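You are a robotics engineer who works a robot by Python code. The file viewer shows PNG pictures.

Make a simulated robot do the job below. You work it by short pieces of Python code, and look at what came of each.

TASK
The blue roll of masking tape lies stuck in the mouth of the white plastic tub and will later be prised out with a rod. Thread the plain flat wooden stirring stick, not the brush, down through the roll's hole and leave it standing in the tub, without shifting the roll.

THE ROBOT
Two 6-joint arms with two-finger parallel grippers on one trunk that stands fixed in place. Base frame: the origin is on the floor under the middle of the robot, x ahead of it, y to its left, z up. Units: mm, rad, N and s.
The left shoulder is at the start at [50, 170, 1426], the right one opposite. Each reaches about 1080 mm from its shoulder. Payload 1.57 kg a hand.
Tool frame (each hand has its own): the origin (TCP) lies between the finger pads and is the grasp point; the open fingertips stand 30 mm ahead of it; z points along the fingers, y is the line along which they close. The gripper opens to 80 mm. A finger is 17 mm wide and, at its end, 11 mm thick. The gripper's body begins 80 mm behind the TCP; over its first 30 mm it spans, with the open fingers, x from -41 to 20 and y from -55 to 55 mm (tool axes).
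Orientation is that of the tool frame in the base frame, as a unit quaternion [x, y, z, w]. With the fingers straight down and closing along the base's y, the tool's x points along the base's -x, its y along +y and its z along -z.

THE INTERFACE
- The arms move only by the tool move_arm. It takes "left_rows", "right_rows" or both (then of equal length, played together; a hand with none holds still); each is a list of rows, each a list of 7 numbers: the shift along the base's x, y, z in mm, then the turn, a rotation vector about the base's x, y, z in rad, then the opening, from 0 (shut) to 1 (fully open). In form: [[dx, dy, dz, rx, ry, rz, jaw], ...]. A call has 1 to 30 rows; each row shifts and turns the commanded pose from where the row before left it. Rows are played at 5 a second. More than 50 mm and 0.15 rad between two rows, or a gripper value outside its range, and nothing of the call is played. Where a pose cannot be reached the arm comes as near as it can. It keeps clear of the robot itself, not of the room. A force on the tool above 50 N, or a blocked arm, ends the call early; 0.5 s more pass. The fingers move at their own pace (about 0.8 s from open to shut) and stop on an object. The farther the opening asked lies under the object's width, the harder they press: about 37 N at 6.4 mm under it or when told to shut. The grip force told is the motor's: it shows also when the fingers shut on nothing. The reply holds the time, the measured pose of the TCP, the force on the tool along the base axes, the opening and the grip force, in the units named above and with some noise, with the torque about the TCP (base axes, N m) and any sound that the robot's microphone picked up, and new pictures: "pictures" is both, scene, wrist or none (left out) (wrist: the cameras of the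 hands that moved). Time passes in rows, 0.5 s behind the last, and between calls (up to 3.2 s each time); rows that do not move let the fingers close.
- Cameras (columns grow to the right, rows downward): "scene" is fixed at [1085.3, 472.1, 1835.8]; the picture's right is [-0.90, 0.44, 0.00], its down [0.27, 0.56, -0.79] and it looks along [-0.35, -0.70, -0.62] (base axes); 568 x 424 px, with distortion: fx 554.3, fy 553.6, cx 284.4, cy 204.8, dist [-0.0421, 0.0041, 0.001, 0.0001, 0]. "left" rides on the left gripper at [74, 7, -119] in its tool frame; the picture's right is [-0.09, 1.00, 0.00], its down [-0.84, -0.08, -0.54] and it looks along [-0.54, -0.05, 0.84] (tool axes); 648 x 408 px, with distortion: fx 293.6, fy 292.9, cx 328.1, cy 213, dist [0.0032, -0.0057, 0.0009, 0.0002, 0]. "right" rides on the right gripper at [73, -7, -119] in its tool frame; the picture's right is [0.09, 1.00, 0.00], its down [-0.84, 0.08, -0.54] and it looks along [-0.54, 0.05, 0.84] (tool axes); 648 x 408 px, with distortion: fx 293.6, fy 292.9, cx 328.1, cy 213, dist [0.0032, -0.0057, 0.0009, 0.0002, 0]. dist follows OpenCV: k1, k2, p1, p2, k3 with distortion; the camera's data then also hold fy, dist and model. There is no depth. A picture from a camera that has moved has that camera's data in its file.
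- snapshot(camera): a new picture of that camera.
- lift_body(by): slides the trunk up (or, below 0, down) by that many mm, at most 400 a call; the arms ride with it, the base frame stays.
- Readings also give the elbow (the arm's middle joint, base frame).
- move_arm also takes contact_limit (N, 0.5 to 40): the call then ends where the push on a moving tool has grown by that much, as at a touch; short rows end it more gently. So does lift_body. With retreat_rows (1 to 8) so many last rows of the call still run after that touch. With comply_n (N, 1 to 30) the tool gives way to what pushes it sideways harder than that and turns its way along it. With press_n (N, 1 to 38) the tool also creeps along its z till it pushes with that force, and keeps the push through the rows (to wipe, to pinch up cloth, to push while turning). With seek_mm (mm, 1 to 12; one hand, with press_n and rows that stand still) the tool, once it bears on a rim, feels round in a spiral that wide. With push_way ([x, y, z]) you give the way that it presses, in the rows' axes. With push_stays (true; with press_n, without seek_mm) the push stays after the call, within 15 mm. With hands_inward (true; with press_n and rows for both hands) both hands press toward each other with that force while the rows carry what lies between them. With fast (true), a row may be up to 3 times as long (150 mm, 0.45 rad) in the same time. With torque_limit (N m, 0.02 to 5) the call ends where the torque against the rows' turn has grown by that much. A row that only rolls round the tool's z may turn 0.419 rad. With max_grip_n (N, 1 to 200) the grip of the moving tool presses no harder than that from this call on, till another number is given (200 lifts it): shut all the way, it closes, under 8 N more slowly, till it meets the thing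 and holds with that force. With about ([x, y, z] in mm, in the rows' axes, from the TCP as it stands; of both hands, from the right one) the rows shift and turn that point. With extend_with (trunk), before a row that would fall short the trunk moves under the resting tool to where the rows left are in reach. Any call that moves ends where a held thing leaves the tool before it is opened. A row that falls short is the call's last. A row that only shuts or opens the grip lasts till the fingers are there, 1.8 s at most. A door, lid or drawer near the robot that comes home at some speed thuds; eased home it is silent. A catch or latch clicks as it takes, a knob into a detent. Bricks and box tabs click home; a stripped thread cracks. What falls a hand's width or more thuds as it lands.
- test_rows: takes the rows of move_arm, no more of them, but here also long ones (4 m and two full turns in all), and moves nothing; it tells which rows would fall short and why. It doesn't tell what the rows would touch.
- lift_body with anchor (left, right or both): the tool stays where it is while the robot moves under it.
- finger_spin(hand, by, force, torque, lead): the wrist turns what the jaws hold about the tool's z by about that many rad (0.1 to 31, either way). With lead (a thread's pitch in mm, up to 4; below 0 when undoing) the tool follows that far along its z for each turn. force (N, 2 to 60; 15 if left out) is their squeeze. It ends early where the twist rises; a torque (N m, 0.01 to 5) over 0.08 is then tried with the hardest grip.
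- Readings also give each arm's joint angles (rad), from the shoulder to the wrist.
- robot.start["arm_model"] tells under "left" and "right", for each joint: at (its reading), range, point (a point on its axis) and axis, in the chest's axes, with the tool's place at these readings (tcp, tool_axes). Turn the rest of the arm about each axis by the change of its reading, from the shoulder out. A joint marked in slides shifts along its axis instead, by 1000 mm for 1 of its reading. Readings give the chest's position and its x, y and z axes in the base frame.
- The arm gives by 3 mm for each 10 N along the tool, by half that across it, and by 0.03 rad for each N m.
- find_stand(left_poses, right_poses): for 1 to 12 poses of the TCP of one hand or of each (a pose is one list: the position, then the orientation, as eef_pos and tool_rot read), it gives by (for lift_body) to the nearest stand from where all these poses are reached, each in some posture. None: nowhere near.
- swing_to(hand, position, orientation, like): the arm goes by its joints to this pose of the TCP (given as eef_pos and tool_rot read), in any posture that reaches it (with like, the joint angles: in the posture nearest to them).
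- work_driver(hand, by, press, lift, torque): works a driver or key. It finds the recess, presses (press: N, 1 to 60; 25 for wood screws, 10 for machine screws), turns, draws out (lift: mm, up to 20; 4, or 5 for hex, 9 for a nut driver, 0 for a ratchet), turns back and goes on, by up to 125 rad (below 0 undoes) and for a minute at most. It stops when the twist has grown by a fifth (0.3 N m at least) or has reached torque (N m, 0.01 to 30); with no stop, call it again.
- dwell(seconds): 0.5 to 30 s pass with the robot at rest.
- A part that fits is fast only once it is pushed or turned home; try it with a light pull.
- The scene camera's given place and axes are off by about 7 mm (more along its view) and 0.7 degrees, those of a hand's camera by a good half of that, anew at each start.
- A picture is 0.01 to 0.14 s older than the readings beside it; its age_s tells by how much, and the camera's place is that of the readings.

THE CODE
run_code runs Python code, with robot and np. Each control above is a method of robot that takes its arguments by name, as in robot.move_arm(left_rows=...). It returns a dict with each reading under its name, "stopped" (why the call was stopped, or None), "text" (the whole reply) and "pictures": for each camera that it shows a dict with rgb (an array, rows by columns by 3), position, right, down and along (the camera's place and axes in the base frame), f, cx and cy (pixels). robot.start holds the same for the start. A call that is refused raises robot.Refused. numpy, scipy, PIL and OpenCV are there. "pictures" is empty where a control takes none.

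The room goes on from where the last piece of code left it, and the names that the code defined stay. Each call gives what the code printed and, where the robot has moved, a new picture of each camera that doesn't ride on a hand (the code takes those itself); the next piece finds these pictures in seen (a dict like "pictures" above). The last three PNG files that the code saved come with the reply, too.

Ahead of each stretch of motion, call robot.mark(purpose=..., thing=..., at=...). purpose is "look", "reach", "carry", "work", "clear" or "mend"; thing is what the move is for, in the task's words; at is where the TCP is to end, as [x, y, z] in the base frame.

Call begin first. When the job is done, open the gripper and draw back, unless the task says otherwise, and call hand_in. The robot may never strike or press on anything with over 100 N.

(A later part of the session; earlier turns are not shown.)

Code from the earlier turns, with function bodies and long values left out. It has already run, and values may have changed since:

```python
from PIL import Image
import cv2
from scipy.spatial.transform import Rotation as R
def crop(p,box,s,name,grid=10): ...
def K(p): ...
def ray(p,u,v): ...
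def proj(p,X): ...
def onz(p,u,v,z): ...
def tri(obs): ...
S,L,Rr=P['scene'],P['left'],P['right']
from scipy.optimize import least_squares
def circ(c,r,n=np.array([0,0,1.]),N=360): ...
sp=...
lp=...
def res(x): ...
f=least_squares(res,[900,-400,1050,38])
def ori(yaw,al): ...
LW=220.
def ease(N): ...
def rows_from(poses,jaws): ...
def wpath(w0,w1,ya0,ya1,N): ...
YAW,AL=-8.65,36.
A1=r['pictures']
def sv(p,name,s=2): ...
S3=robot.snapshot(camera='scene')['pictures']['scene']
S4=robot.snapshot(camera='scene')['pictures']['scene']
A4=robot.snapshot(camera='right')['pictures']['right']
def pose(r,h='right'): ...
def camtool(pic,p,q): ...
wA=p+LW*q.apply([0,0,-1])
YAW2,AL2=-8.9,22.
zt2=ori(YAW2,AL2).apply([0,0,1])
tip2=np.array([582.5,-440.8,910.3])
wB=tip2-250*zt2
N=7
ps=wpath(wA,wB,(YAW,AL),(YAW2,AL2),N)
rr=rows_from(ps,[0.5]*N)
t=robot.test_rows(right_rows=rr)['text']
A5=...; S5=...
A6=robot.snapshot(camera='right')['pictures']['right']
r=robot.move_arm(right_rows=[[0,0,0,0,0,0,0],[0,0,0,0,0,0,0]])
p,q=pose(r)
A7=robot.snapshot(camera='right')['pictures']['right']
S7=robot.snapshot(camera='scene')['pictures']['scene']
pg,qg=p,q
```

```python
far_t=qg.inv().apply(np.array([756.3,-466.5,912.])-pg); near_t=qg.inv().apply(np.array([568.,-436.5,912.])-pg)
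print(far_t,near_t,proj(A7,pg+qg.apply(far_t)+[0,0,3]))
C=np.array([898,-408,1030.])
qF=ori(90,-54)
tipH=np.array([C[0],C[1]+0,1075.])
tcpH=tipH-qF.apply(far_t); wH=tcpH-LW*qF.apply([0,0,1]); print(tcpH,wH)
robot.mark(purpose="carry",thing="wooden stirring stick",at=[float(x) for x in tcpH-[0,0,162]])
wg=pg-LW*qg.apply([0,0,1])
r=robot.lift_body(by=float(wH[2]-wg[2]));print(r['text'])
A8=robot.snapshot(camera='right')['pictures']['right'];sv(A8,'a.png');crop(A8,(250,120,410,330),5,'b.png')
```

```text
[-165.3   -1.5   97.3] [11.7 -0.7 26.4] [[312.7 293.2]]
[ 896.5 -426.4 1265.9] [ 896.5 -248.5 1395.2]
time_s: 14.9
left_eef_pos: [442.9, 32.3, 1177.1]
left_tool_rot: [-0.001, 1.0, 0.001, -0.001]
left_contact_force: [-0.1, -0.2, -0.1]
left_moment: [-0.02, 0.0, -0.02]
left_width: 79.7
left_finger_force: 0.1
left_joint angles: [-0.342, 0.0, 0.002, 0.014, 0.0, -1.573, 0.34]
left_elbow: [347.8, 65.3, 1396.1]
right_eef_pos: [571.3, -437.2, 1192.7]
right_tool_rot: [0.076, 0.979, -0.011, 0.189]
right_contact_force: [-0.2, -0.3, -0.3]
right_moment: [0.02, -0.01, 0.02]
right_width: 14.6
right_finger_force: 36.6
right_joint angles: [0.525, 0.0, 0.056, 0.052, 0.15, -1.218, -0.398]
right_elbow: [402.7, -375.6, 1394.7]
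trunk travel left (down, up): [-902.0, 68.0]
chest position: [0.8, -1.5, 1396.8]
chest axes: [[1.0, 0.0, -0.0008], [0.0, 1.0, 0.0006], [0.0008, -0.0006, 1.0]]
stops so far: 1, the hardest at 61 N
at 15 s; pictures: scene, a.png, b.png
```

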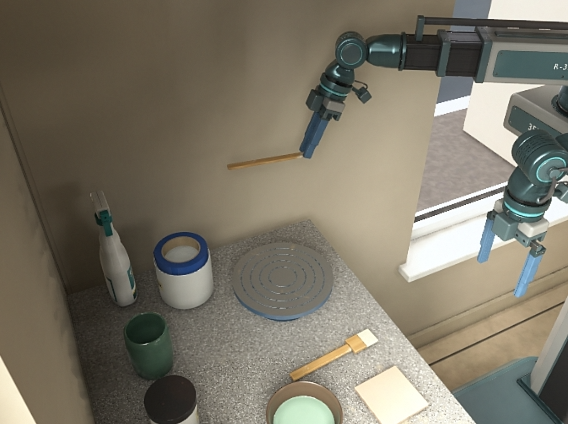

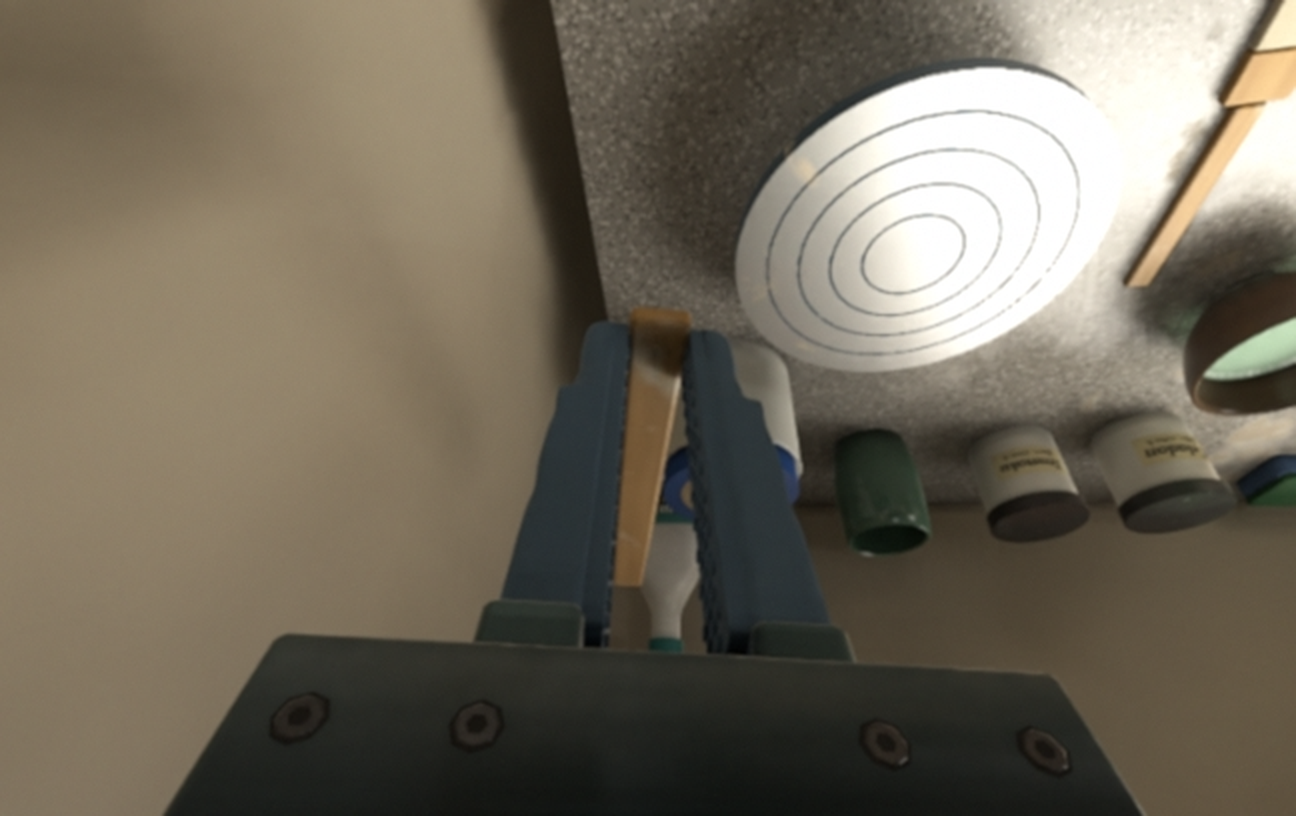

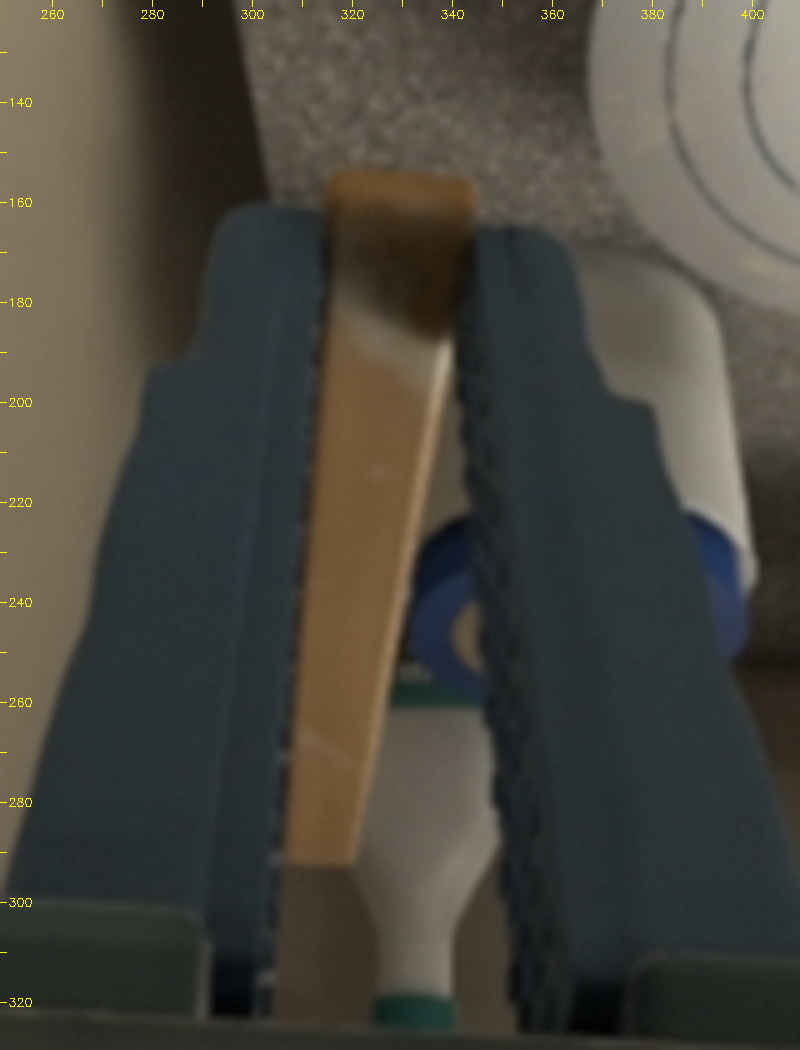

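```python
p,q=pose(r); wA=p-LW*q.apply([0,0,1])
wB=wH.copy(); wB[2]=wA[2]
N=24
ps=wpath(wA,wB,(YAW2,AL2),(90,-54),N)
rr=rows_from(ps,[0]*N)
for pp,qq in ps: print(pp,pp+qq.apply(far_t),pp+qq.apply([74,-7,-119]))
print(max(np.linalg.norm(x[:3]) for x in rr),max(np.linalg.norm(x[3:6]) for x in rr))
print(robot.test_rows(right_rows=rr)['text'])
```

```text
[ 571.7 -438.9 1193. ] [ 758.9 -469.7 1164.6] [ 458.8 -428.3 1275.6]
[ 574.5 -432.6 1191.1] [ 761.8 -457.6 1158.3] [ 463.3 -425.7 1276.3]
[ 578.  -424.6 1188.7] [ 765.1 -441.6 1149.9] [ 469.4 -422.6 1277.5]
[ 582.  -415.4 1186. ] [ 768.1 -422.8 1139.9] [ 477.  -419.1 1279. ]
[ 586.4 -405.7 1183.4] [ 770.2 -402.  1128.7] [ 486.2 -415.6 1281.1]
[ 591.  -396.2 1180.9] [ 771.  -380.4 1116.7] [ 496.9 -412.4 1283.7]
[ 595.8 -387.6 1178.9] [ 770.3 -359.  1104.4] [ 509.2 -409.6 1287. ]
[ 601.2 -380.4 1177.5] [ 768.  -339.1 1092.2] [ 523.2 -407.6 1290.9]
[ 607.3 -375.1 1176.9] [ 764.3 -321.7 1080.6] [ 539.1 -406.3 1295.5]
[ 614.5 -372.  1177.4] [ 759.8 -307.7 1069.9] [ 557.  -405.8 1300.8]
[ 623.3 -371.3 1178.9] [ 755.1 -297.9 1060.4] [ 576.9 -405.9 1306.7]
[ 634.1 -373.  1181.6] [ 751.1 -292.6 1052.5] [ 598.8 -406.4 1313.2]
[ 647.3 -376.7 1185.5] [ 748.6 -292.  1046.3] [ 622.7 -407.  1320.2]
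[ 663.  -382.1 1190.4] [ 748.6 -295.7 1042.1] [ 648.3 -407.4 1327.7]
[ 681.4 -388.7 1196.5] [ 751.5 -303.2 1039.7] [ 675.4 -407.4 1335.4]
[ 702.2 -395.7 1203.4] [ 757.9 -313.7 1039.2] [ 703.3 -406.7 1343.3]
[ 725.  -402.8 1211. ] [ 767.8 -326.3 1040.4] [ 731.7 -405.1 1351.2]
[ 749.5 -409.3 1219.1] [ 781.  -339.9 1043.1] [ 760.  -402.7 1358.9]
[ 774.7 -415.  1227.5] [ 797.  -353.7 1047.1] [ 787.4 -399.3 1366.3]
[ 800.  -419.5 1235.8] [ 815.1 -366.8 1052. ] [ 813.4 -395.2 1373.4]
[ 824.3 -422.7 1243.9] [ 834.1 -378.6 1057.4] [ 837.4 -390.6 1379.8]
[ 847.  -424.8 1251.3] [ 853.  -388.8 1063. ] [ 858.9 -385.8 1385.5]
[ 867.1 -426.  1257.9] [ 870.7 -397.1 1068.3] [ 877.4 -381.1 1390.5]
[ 883.8 -426.4 1263.4] [ 886.1 -403.5 1073. ] [ 892.4 -377.  1394.5]
[ 896.5 -426.4 1267.6] [ 898.  -408.  1076.7] [ 903.5 -373.7 1397.4]
27.179449634840836 0.11996281391558908
every row is in reach
at 15 s; pictures: scene
```

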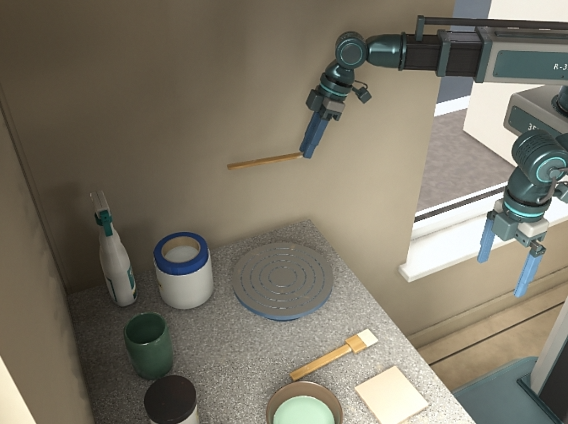

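```python
r=robot.move_arm(right_rows=rr);print(r['text'])
p,q=pose(r);print(p+q.apply(far_t),p+q.apply(near_t))
A9=robot.snapshot(camera='right')['pictures']['right'];sv(A9,'a.png')
S9=robot.snapshot(camera='scene')['pictures']['scene'];crop(S9,(100,100,260,320),5,'b.png')
L9=robot.snapshot(camera='left')['pictures']['left'];sv(L9,'c.png')
```

```text
time_s: 20.2
left_eef_pos: [442.7, 31.2, 1176.0]
left_tool_rot: [-0.001, 1.0, 0.001, -0.001]
left_contact_force: [-0.5, 0.1, 0.0]
left_moment: [0.0, 0.0, -0.01]
left_width: 79.7
left_finger_force: 0.0
left_joint angles: [-0.34, 0.0, 0.002, 0.012, 0.0, -1.573, 0.34]
left_elbow: [346.5, 64.0, 1398.4]
right_eef_pos: [895.9, -424.5, 1264.6]
right_tool_rot: [-0.63, 0.63, -0.32, -0.323]
right_contact_force: [-0.6, 0.3, 0.2]
right_moment: [-0.01, -0.01, -0.01]
right_width: 14.6
right_finger_force: 36.7
right_joint angles: [0.089, 0.0, 0.225, 0.222, -0.942, -1.504, -1.623]
right_elbow: [796.8, -235.3, 1394.9]
right joints allow a turn about the tool's z of: [4.538, -1.396]
trunk travel left (down, up): [-902.0, 68.0]
chest position: [1.6, -1.0, 1396.7]
chest axes: [[1.0, 0.0, -0.0014], [0.0, 1.0, 0.0004], [0.0014, -0.0004, 1.0]]
stops so far: 1, the hardest at 61 N
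[ 896.7 -406.3 1073.6] [ 896.5 -452.8 1258.6]
at 20 s; pictures: scene, a.png, b.png, c.png
```

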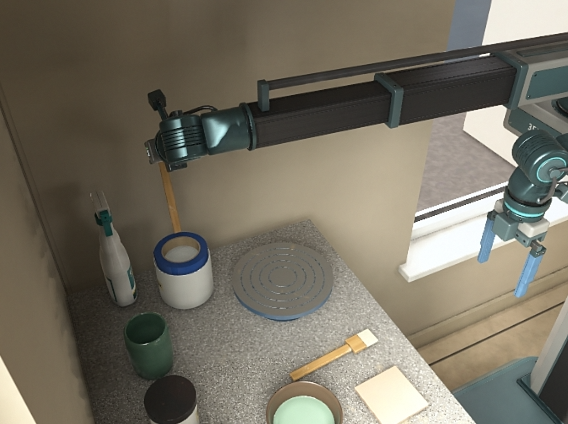

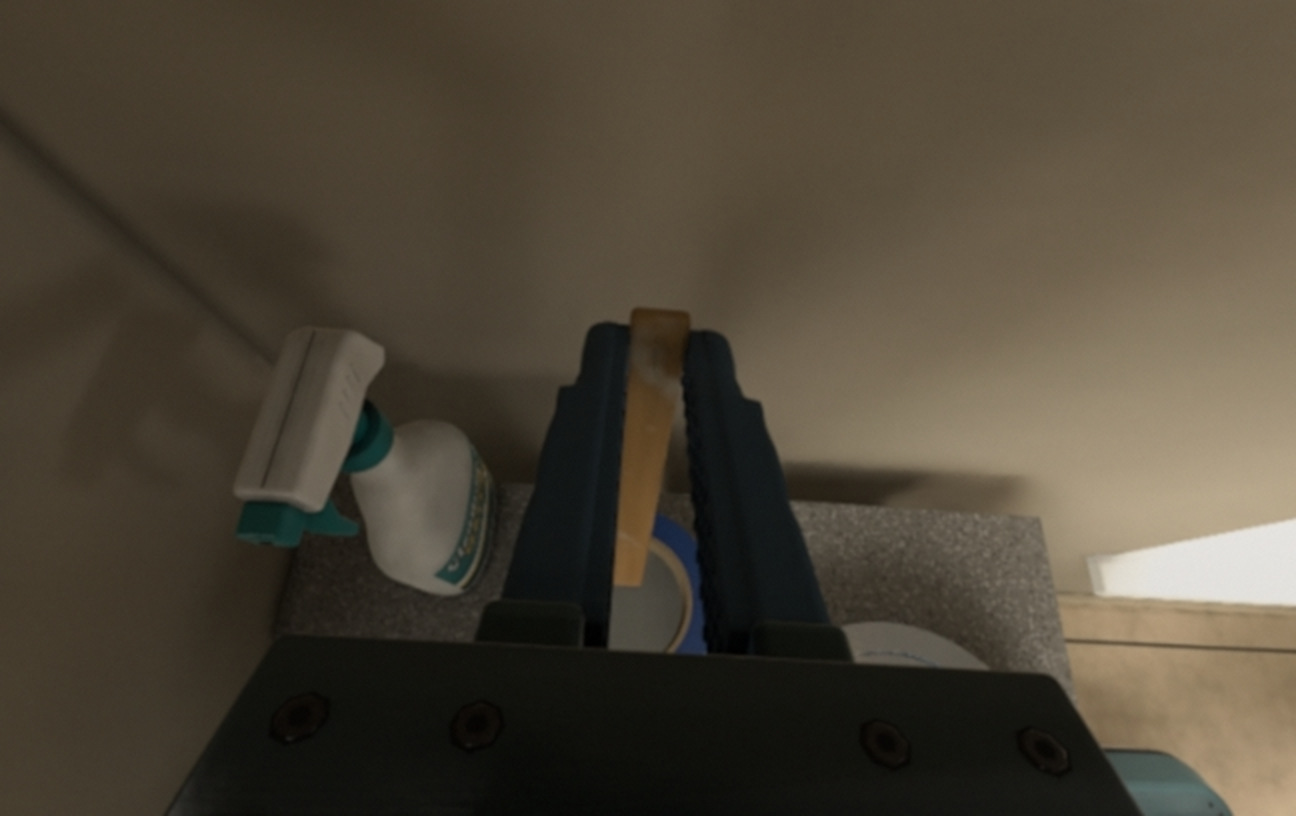

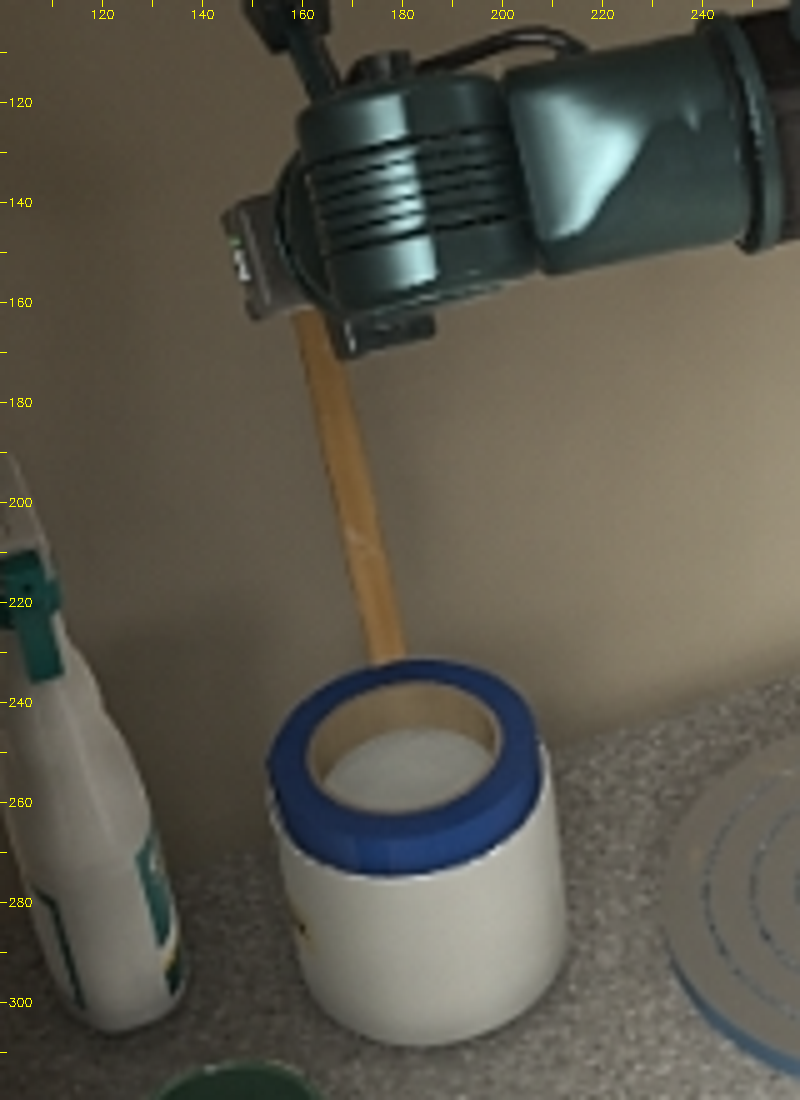

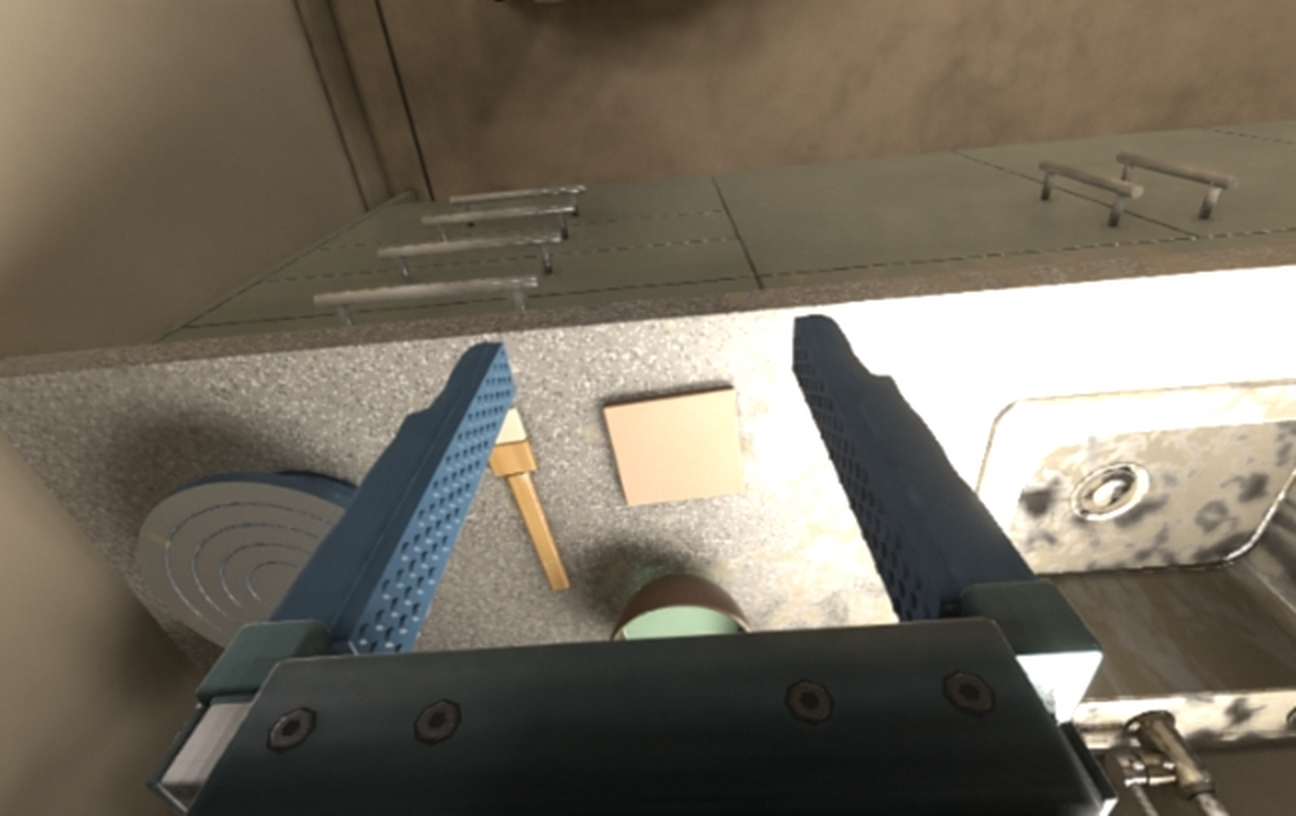

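```python
crop(A9,(290,245,370,330),10,'a.png');crop(S9,(145,215,220,285),12,'b.png')
print(proj(S9,p+q.apply(far_t)),proj(A9,p+q.apply(far_t)))
print(proj(A9,circ(f.x[:3],41,N=13)))
```

```text
[[179. 233.]] [[313.5 290.9]]
[[345.3 295.5]
 [341.3 278.2]
 [329.8 265.4]
 [313.8 260. ]
 [297.1 263.3]
 [283.8 274.7]
 [277.4 291.5]
 [280.2 309.7]
 [291.8 324. ]
 [309.1 330. ]
 [327.  325.9]
 [340.2 313. ]
 [345.3 295.5]]
at 20 s; pictures: a.png, b.png
```

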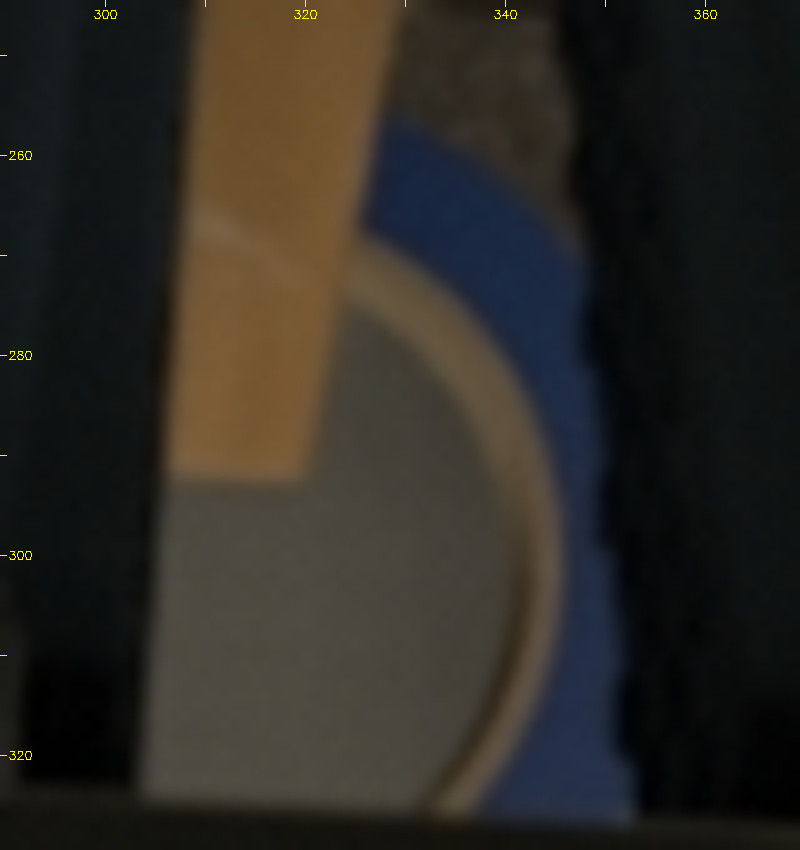

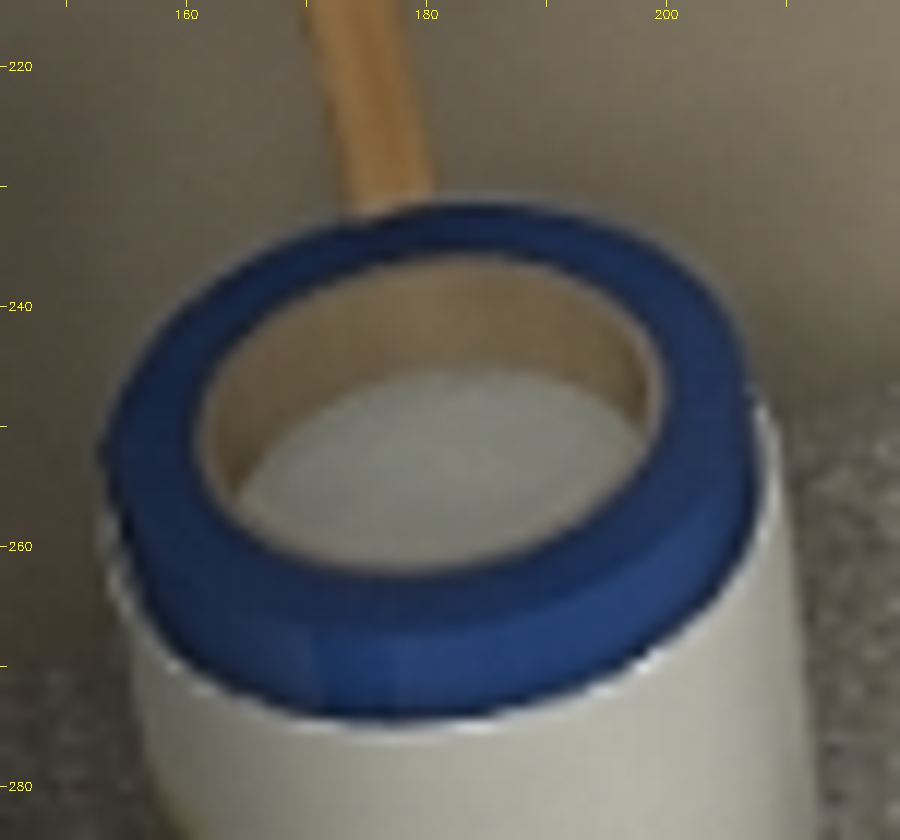

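```python
hp=[(326,267.6),(331,270.7),(336,275),(340.5,281),(344,289),(345.6,298),(345.3,306),(343,315),(339.5,322),(337,326)]
ap=[(320+x/8-.5,100+y/8-.5) for x,y in [(167,678),(180,645),(215,620),(270,601),(330,594),(180,705),(220,733),(280,750),(330,757)]]
def fit(sets,r0=None):
    def res(x):
        return [np.linalg.norm(onz(pc,u,v,x[2])[:2]-x[:2])-x[3] for pc,pts in sets for u,v in pts]
    o=least_squares(res,[898,-408,1030,41]);return o.x,np.abs(o.fun).max()
print(fit([(A9,hp),(S,sp)]));print(fit([(A9,hp),(A1['right'],ap)]));print(fit([(A9,hp),(A1['right'],ap),(S,sp),(L,lp)]))
for z in (1028,1033):
    o=least_squares(lambda x:[np.linalg.norm(onz(A9,u,v,z)[:2]-x[:2])-41 for u,v in hp],[898,-408]);print(z,o.x,np.abs(o.fun).max())
print('tip',tri([(A9,313,292.7),(S9,177.3,232.3)]))
print('counter edge',onz(A9,420,252,908),onz(A9,519,259,908))
```

```text
(array([ 898.5, -401. , 1034.2,   41.2]), np.float64(1.6052796707925339))
(array([ 901.8, -400.8, 1031.3,   44.9]), np.float64(1.2794729608516135))
(array([ 897.9, -402.8, 1032.2,   41.8]), np.float64(5.420858841017278))
1028 [ 896.6 -401.4] 1.0439216501893682
1033 [ 897.3 -400.9] 0.8558619927560898
tip (array([ 898.8, -404.3, 1078.3]), [1.6, 1.6])
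counter edge [ 712.8 -500.6  908. ] [ 534.1 -500.2  908. ]
at 20 s; pictures: none, as the robot has not moved
```

```python
robot.mark(purpose="work",thing="wooden stirring stick through the tape roll's hole",at=[896.5,-417.5,1104.])
r=robot.move_arm(right_rows=[[0.2,3.5,0,0,0,0,0],[0.2,3.5,0,0,0,0,0]])
p,q=pose(r);print(p,p+q.apply(far_t),r['stopped'])
r=robot.lift_body(by=float(921-(p+q.apply(far_t))[2]),contact_limit=3);print(r['text'])
p,q=pose(r);print(p+q.apply(far_t),p+q.apply(near_t))
A10=robot.snapshot(camera='right')['pictures']['right'];crop(A10,(250,120,410,330),5,'a.png')
S10=robot.snapshot(camera='scene')['pictures']['scene'];crop(S10,(100,160,260,320),6,'b.png')
```

```text
[ 893.  -417.7 1266.5] [ 893.9 -399.3 1075.6] None
time_s: 31.6
left_eef_pos: [443.1, 31.0, 1021.1]
left_tool_rot: [-0.001, 1.0, 0.001, -0.001]
left_contact_force: [-0.2, -1.3, -0.1]
left_moment: [0.01, -0.01, -0.01]
left_width: 79.7
left_finger_force: 0.1
left_joint angles: [-0.34, 0.0, 0.002, 0.014, 0.0, -1.573, 0.34]
left_elbow: [348.0, 63.2, 1242.5]
right_eef_pos: [893.9, -416.3, 1110.7]
right_tool_rot: [-0.629, 0.631, -0.319, -0.323]
right_contact_force: [-0.1, -0.6, -0.2]
right_moment: [-0.01, 0.02, 0.01]
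right_width: 14.6
right_finger_force: 36.5
right_joint angles: [0.08, 0.0, 0.225, 0.222, -0.941, -1.511, -1.618]
right_elbow: [794.9, -228.7, 1242.0]
trunk travel left (down, up): [-747.0, 223.0]
chest position: [1.1, -0.6, 1241.9]
chest axes: [[1.0, 0.0, -0.0014], [0.0, 1.0, 0.0004], [0.0014, -0.0004, 1.0]]
stops so far: 1, the hardest at 61 N
[ 894.8 -397.9  919.8] [ 894.4 -444.6 1104.6]
at 32 s; pictures: scene, a.png, b.png
```

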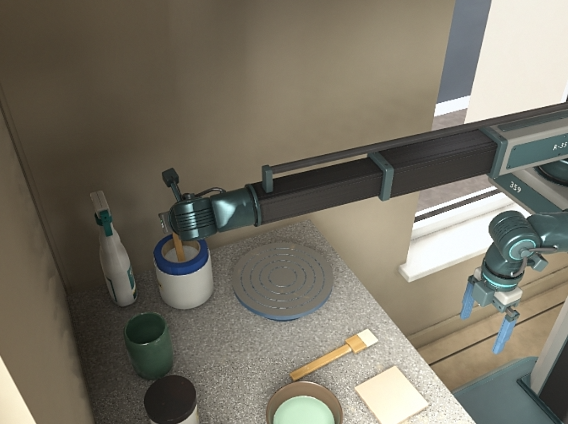

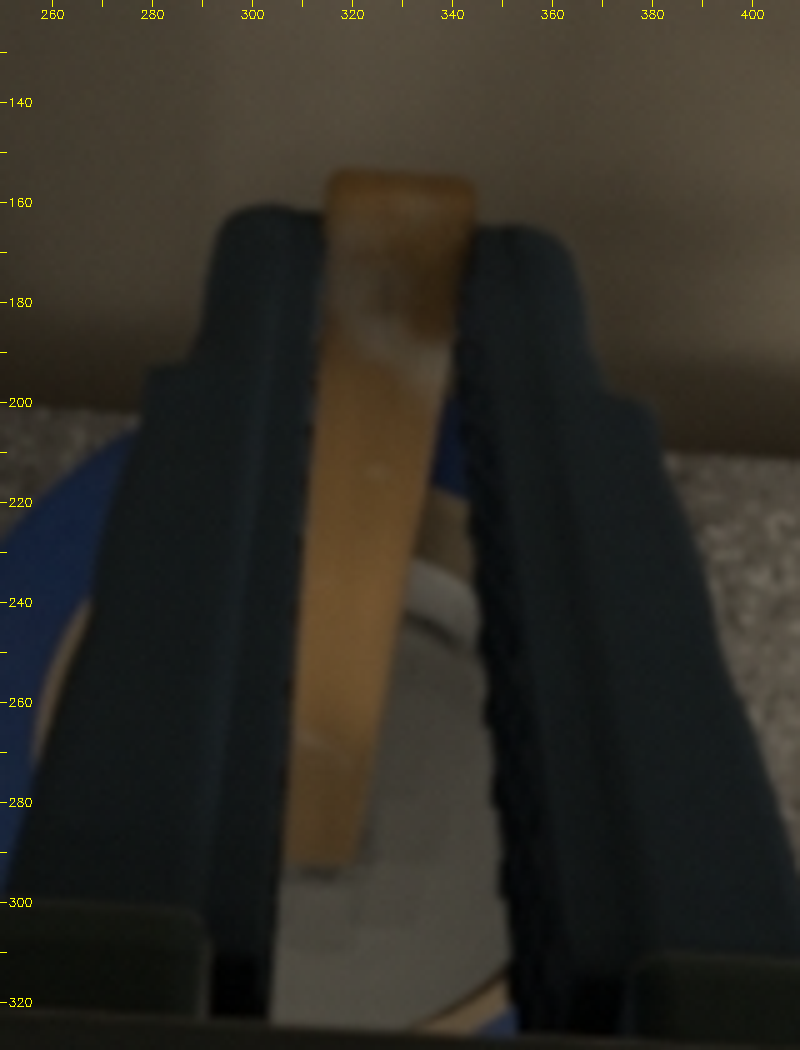

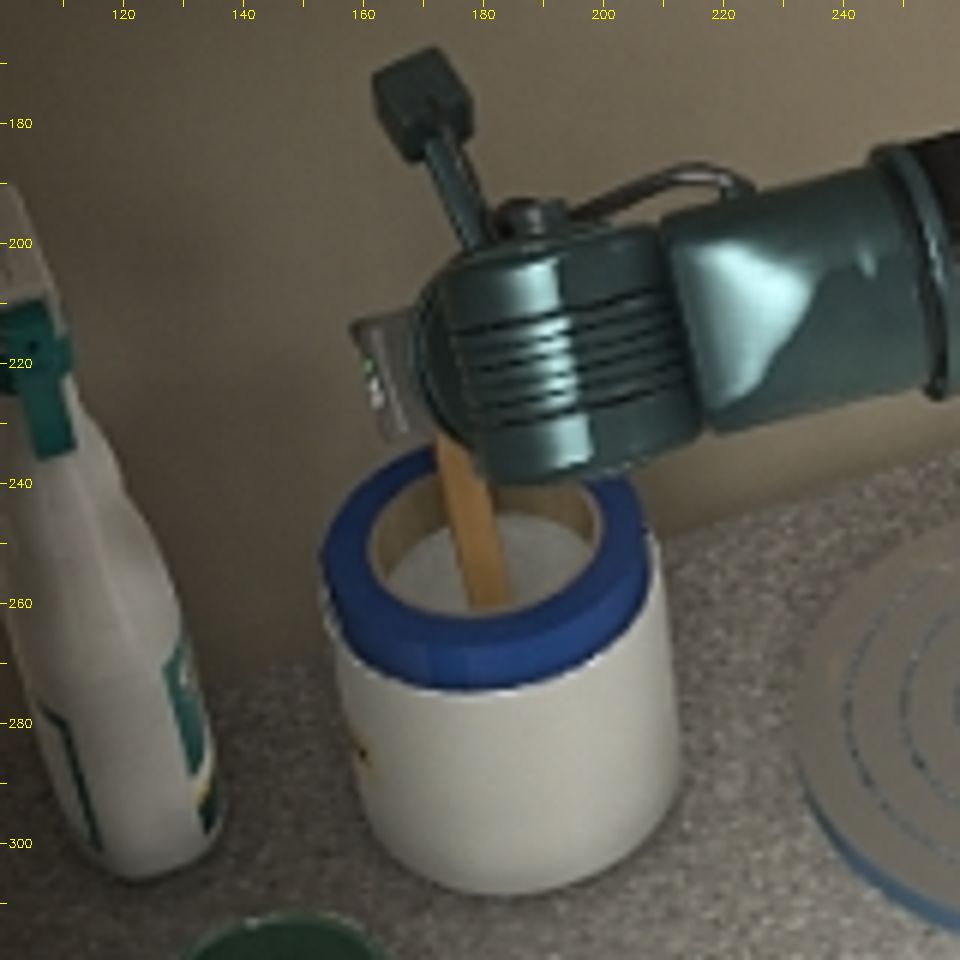

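```python
hp2=[(335.5,217),(343,219.3),(267,240),(261,253),(257,267),(340,326.5),(351,321)]
o=least_squares(lambda x:[np.linalg.norm(onz(A10,u,v,x[2])[:2]-x[:2])-41.3 for u,v in hp2],[898,-408,1032]);print(o.x,o.fun)
Ch=o.x
def cross(p,q,z):
    a=p+q.apply(far_t);b=p+q.apply(near_t);return a+(b-a)*(z-a[2])/(b[2]-a[2])
c0=cross(p,q,Ch[2]);print('crossing',c0,c0-Ch)
wA=p-LW*q.apply([0,0,1])
N=18
ps=[]
tgt=np.array([Ch[0],Ch[1]-31.5])
for i in range(N+1):
    s=i/N; qq=R.from_euler('x',4.0*s,degrees=True)*q
    pp=wA+LW*qq.apply([0,0,1]); c=cross(pp,qq,Ch[2]); k=min(1,s*2.5)
    pp[:2]+=(c0[:2]*(1-k)+tgt*k)-c[:2]; ps.append((pp,qq))
for pp,qq in ps[::3]: print(pp,pp+qq.apply(far_t))
rr=rows_from(ps,[0]*N);print(robot.test_rows(right_rows=rr)['text'])
```

```text
[ 895.4 -402.7 1033.8] [-0.3  0.3 -0.  -0.3  0.3 -0.2  0.2]
crossing [ 894.6 -426.7 1033.8] [ -0.9 -23.9   0. ]
[ 893.9 -416.3 1110.7] [ 894.8 -397.9  919.8]
[ 894.3 -419.8 1108.6] [ 895.2 -399.1  917.9]
[ 894.6 -423.2 1106.6] [ 895.5 -400.3  916.1]
[ 894.8 -424.7 1104.6] [ 895.7 -399.6  914.4]
[ 894.8 -424.9 1102.6] [ 895.7 -397.6  912.7]
[ 894.8 -425.  1100.6] [ 895.7 -395.5  911. ]
[ 894.8 -425.1 1098.6] [ 895.7 -393.4  909.4]
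every row is in reach
at 32 s; pictures: scene
```

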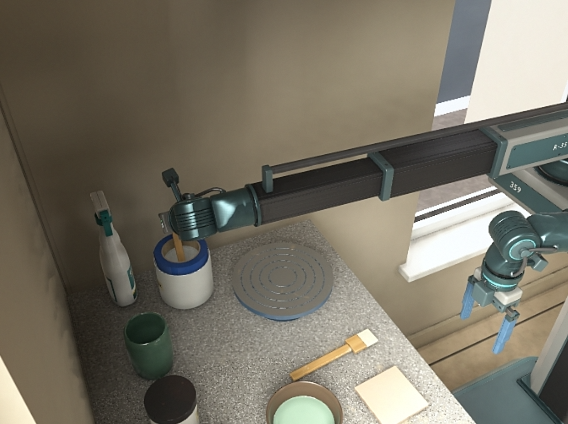

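```python
ps=[]
tgt=np.array([Ch[0],Ch[1]-30.0])
for i in range(N+1):
    s=i/N; qq=R.from_euler('x',4.0*s,degrees=True)*q
    pp=wA+LW*qq.apply([0,0,1]); c=cross(pp,qq,Ch[2]); k=min(1,s*2.5)
    pp[:2]+=(c0[:2]*(1-k)+tgt*k)-c[:2]; ps.append((pp,qq))
rr=rows_from(ps,[0]*N)
robot.mark(purpose="carry",thing="wooden stirring stick onto the tub's floor",at=[float(x) for x in ps[12][0]])
r=robot.move_arm(right_rows=rr,contact_limit=2);print(r['text'])
p,q=pose(r);print(p+q.apply(far_t),p+q.apply(near_t),cross(p,q,Ch[2])-Ch)
A11=robot.snapshot(camera='right')['pictures']['right'];crop(A11,(250,120,410,330),5,'a.png')
S11=robot.snapshot(camera='scene')['pictures']['scene'];crop(S11,(100,160,260,320),6,'b.png')
```

```text
time_s: 35.9
left_eef_pos: [443.0, 31.1, 1021.2]
left_tool_rot: [-0.001, 1.0, 0.001, -0.001]
left_contact_force: [0.0, 0.0, 0.1]
left_moment: [0.01, -0.01, 0.03]
left_width: 79.7
left_finger_force: 0.1
left_joint angles: [-0.34, 0.0, 0.002, 0.014, 0.0, -1.573, 0.34]
left_elbow: [348.0, 63.2, 1242.5]
right_eef_pos: [894.9, -424.3, 1100.6]
right_tool_rot: [-0.638, 0.642, -0.299, -0.302]
right_contact_force: [-0.4, -0.8, 3.1]
right_moment: [0.03, 0.03, 0.01]
right_width: 14.6
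right_finger_force: 37.0
right_joint angles: [0.099, 0.0, 0.227, 0.223, -0.876, -1.499, -1.632]
right_elbow: [796.2, -245.8, 1242.2]
right joints allow a turn about the tool's z of: [4.538, -1.222]
trunk travel left (down, up): [-748.0, 222.0]
chest position: [0.7, -0.6, 1241.9]
chest axes: [[1.0, 0.0, -0.0011], [0.0, 1.0, 0.0003], [0.0011, -0.0003, 1.0]]
stops so far: 1, the hardest at 61 N
stopped in row 18 (right hand): the force on the tool changed by as much as was asked; the commanded pose now lies on the row's line, as far along as the tool got
[ 896.4 -393.6  911.3] [ 895.4 -452.1 1092.7] [  0.3 -30.4   0. ]
at 36 s; pictures: scene, a.png, b.png
```

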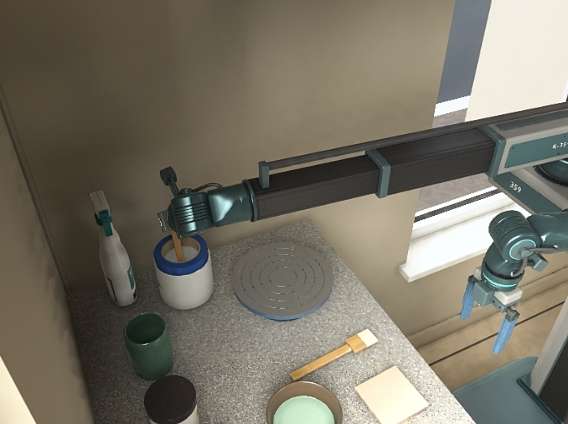

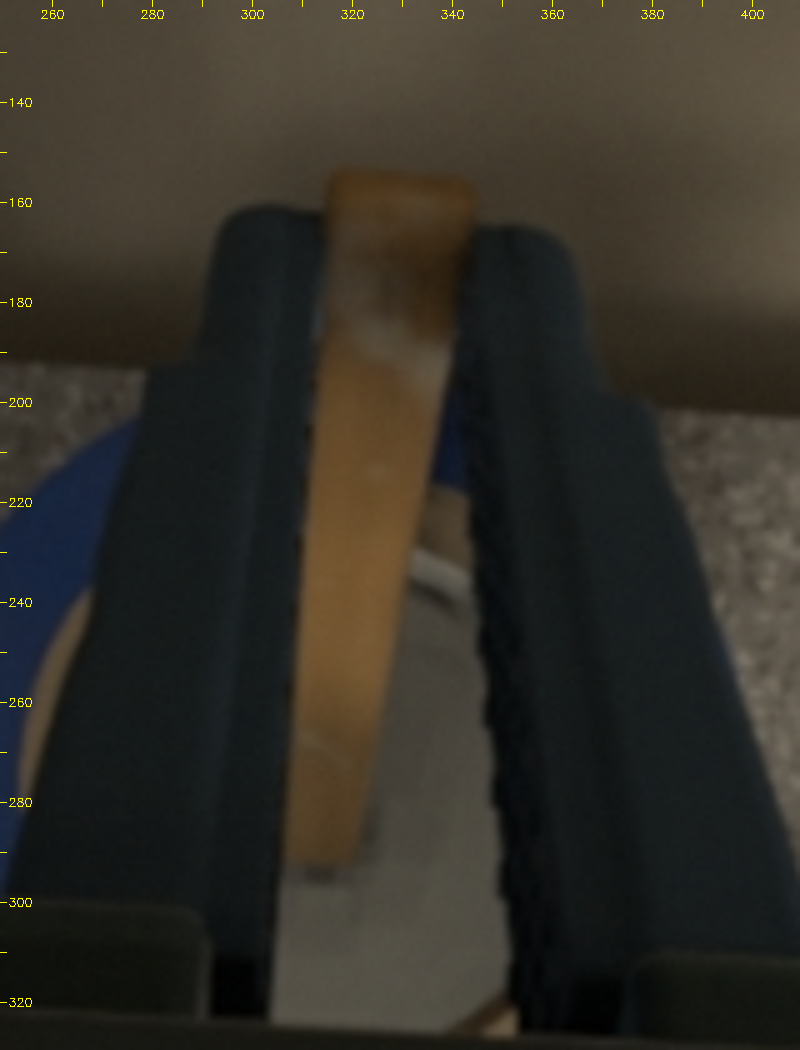

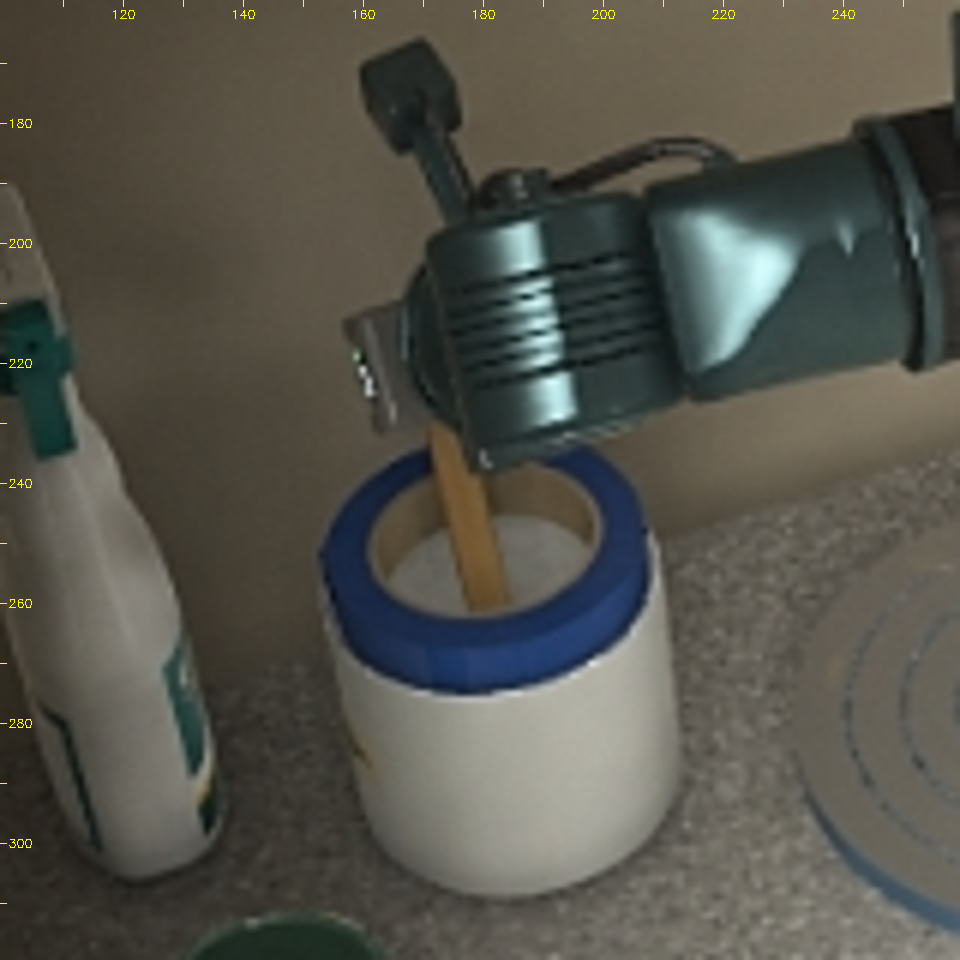

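```python
def avg(n=6): return np.mean([robot.snapshot(camera='scene')['pictures']['scene']['rgb'].astype(np.float32) for _ in range(n)],0)
a11=avg()
def tile(ims,box,s,name):
    x0,y0,x1,y1=box
    Image.fromarray(np.hstack([cv2.resize(np.clip(i[y0:y1,x0:x1],0,255).astype(np.uint8),None,fx=s,fy=s,interpolation=cv2.INTER_CUBIC) for i in ims])).save(name)
a0=np.mean([x['rgb'].astype(np.float32) for x in (S,S3,S4,S5,S7)],0)
tile([a0,a11,128+3*(a11-a0)],(145,222,222,316),6,'a.png')
def shift(a,b,box):
    x0,y0,x1,y1=box
    g=lambda i:cv2.cvtColor(i.astype(np.float32),cv2.COLOR_RGB2GRAY)[y0:y1,x0:x1].copy()
    W=np.eye(2,3,dtype=np.float32);cc,W=cv2.findTransformECC(g(a),g(b),W,cv2.MOTION_TRANSLATION,(3,200,1e-6),None,1);return round(cc,3),np.round(W[:,2],2).tolist()
print(shift(a0,a11,(148,262,218,314)),shift(a0,a11,(95,240,142,310)))
```

```text
(0.992, [-0.11999999731779099, 0.33000001311302185]) (0.997, [-0.019999999552965164, 0.05000000074505806])
at 38 s; pictures: a.png
```

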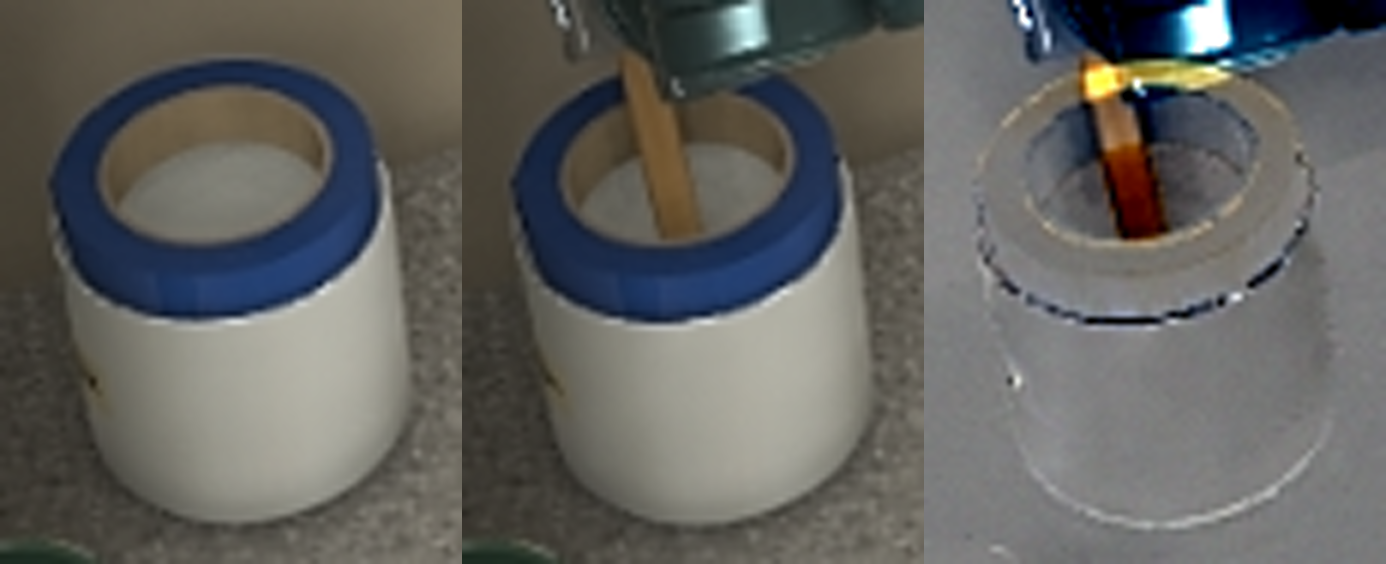

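```python
rows=[[0,0,0,0,0,0,0.3],[0,0,0,0,0,0,0.45],[0,0,0,0,0,0,0.6],[0,0,0,0,0,0,0.7],
      [0,6,0,0,0,0,0.8],[0,14,0,0,0,0,0.9],[-4,20,0,0,0,0,1],[-12,22,0,0,0,0,1],[-22,18,0,0,0,0,1],[-30,12,0,0,0,0,1],[-32,7,0,0,0,0,1],[-28,4,0,0,0,0,1],[-18,2,0,0,0,0,1],[-8,0,0,0,0,0,1]]
t=robot.test_rows(right_rows=rows)['text'];print(t)
if t.startswith('every'):
    robot.mark(purpose="clear",thing="wooden stirring stick",at=[float(x) for x in p+np.array(rows)[:,:3].sum(0)])
    r=robot.move_arm(right_rows=rows);print(r['text'])
    A12=robot.snapshot(camera='right')['pictures']['right'];sv(A12,'b.png')
    a12=avg();tile([a0,a12,128+3*(a12-a0)],(145,195,222,316),6,'a.png')
    print(shift(a0,a12,(148,262,218,314)))
```

```text
every row is in reach
time_s: 42.5
left_eef_pos: [443.4, 31.2, 1021.2]
left_tool_rot: [-0.001, 1.0, 0.001, -0.001]
left_contact_force: [0.5, -0.7, 0.5]
left_moment: [0.03, -0.01, 0.01]
left_width: 79.7
left_finger_force: 0.1
left_joint angles: [-0.34, 0.0, 0.003, 0.014, 0.0, -1.573, 0.34]
left_elbow: [348.0, 63.2, 1242.5]
right_eef_pos: [739.9, -319.7, 1100.6]
right_tool_rot: [-0.639, 0.641, -0.3, -0.303]
right_contact_force: [-0.3, -0.6, -0.4]
right_moment: [-0.04, 0.0, 0.0]
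right_width: 79.5
right_finger_force: 0.0
right_joint angles: [-0.03, 0.0, 0.147, 0.143, -0.88, -1.599, -1.552]
right_elbow: [640.3, -152.2, 1241.1]
right joints allow a turn about the tool's z of: [4.538, -1.396]
trunk travel left (down, up): [-748.0, 222.0]
chest position: [0.8, -0.5, 1241.9]
chest axes: [[1.0, 0.0, -0.0012], [0.0, 1.0, 0.0002], [0.0012, -0.0002, 1.0]]
stops so far: 1, the hardest at 61 N
(0.99, [-0.12999999523162842, 0.3199999928474426])
at 42 s; pictures: scene, b.png, a.png
```

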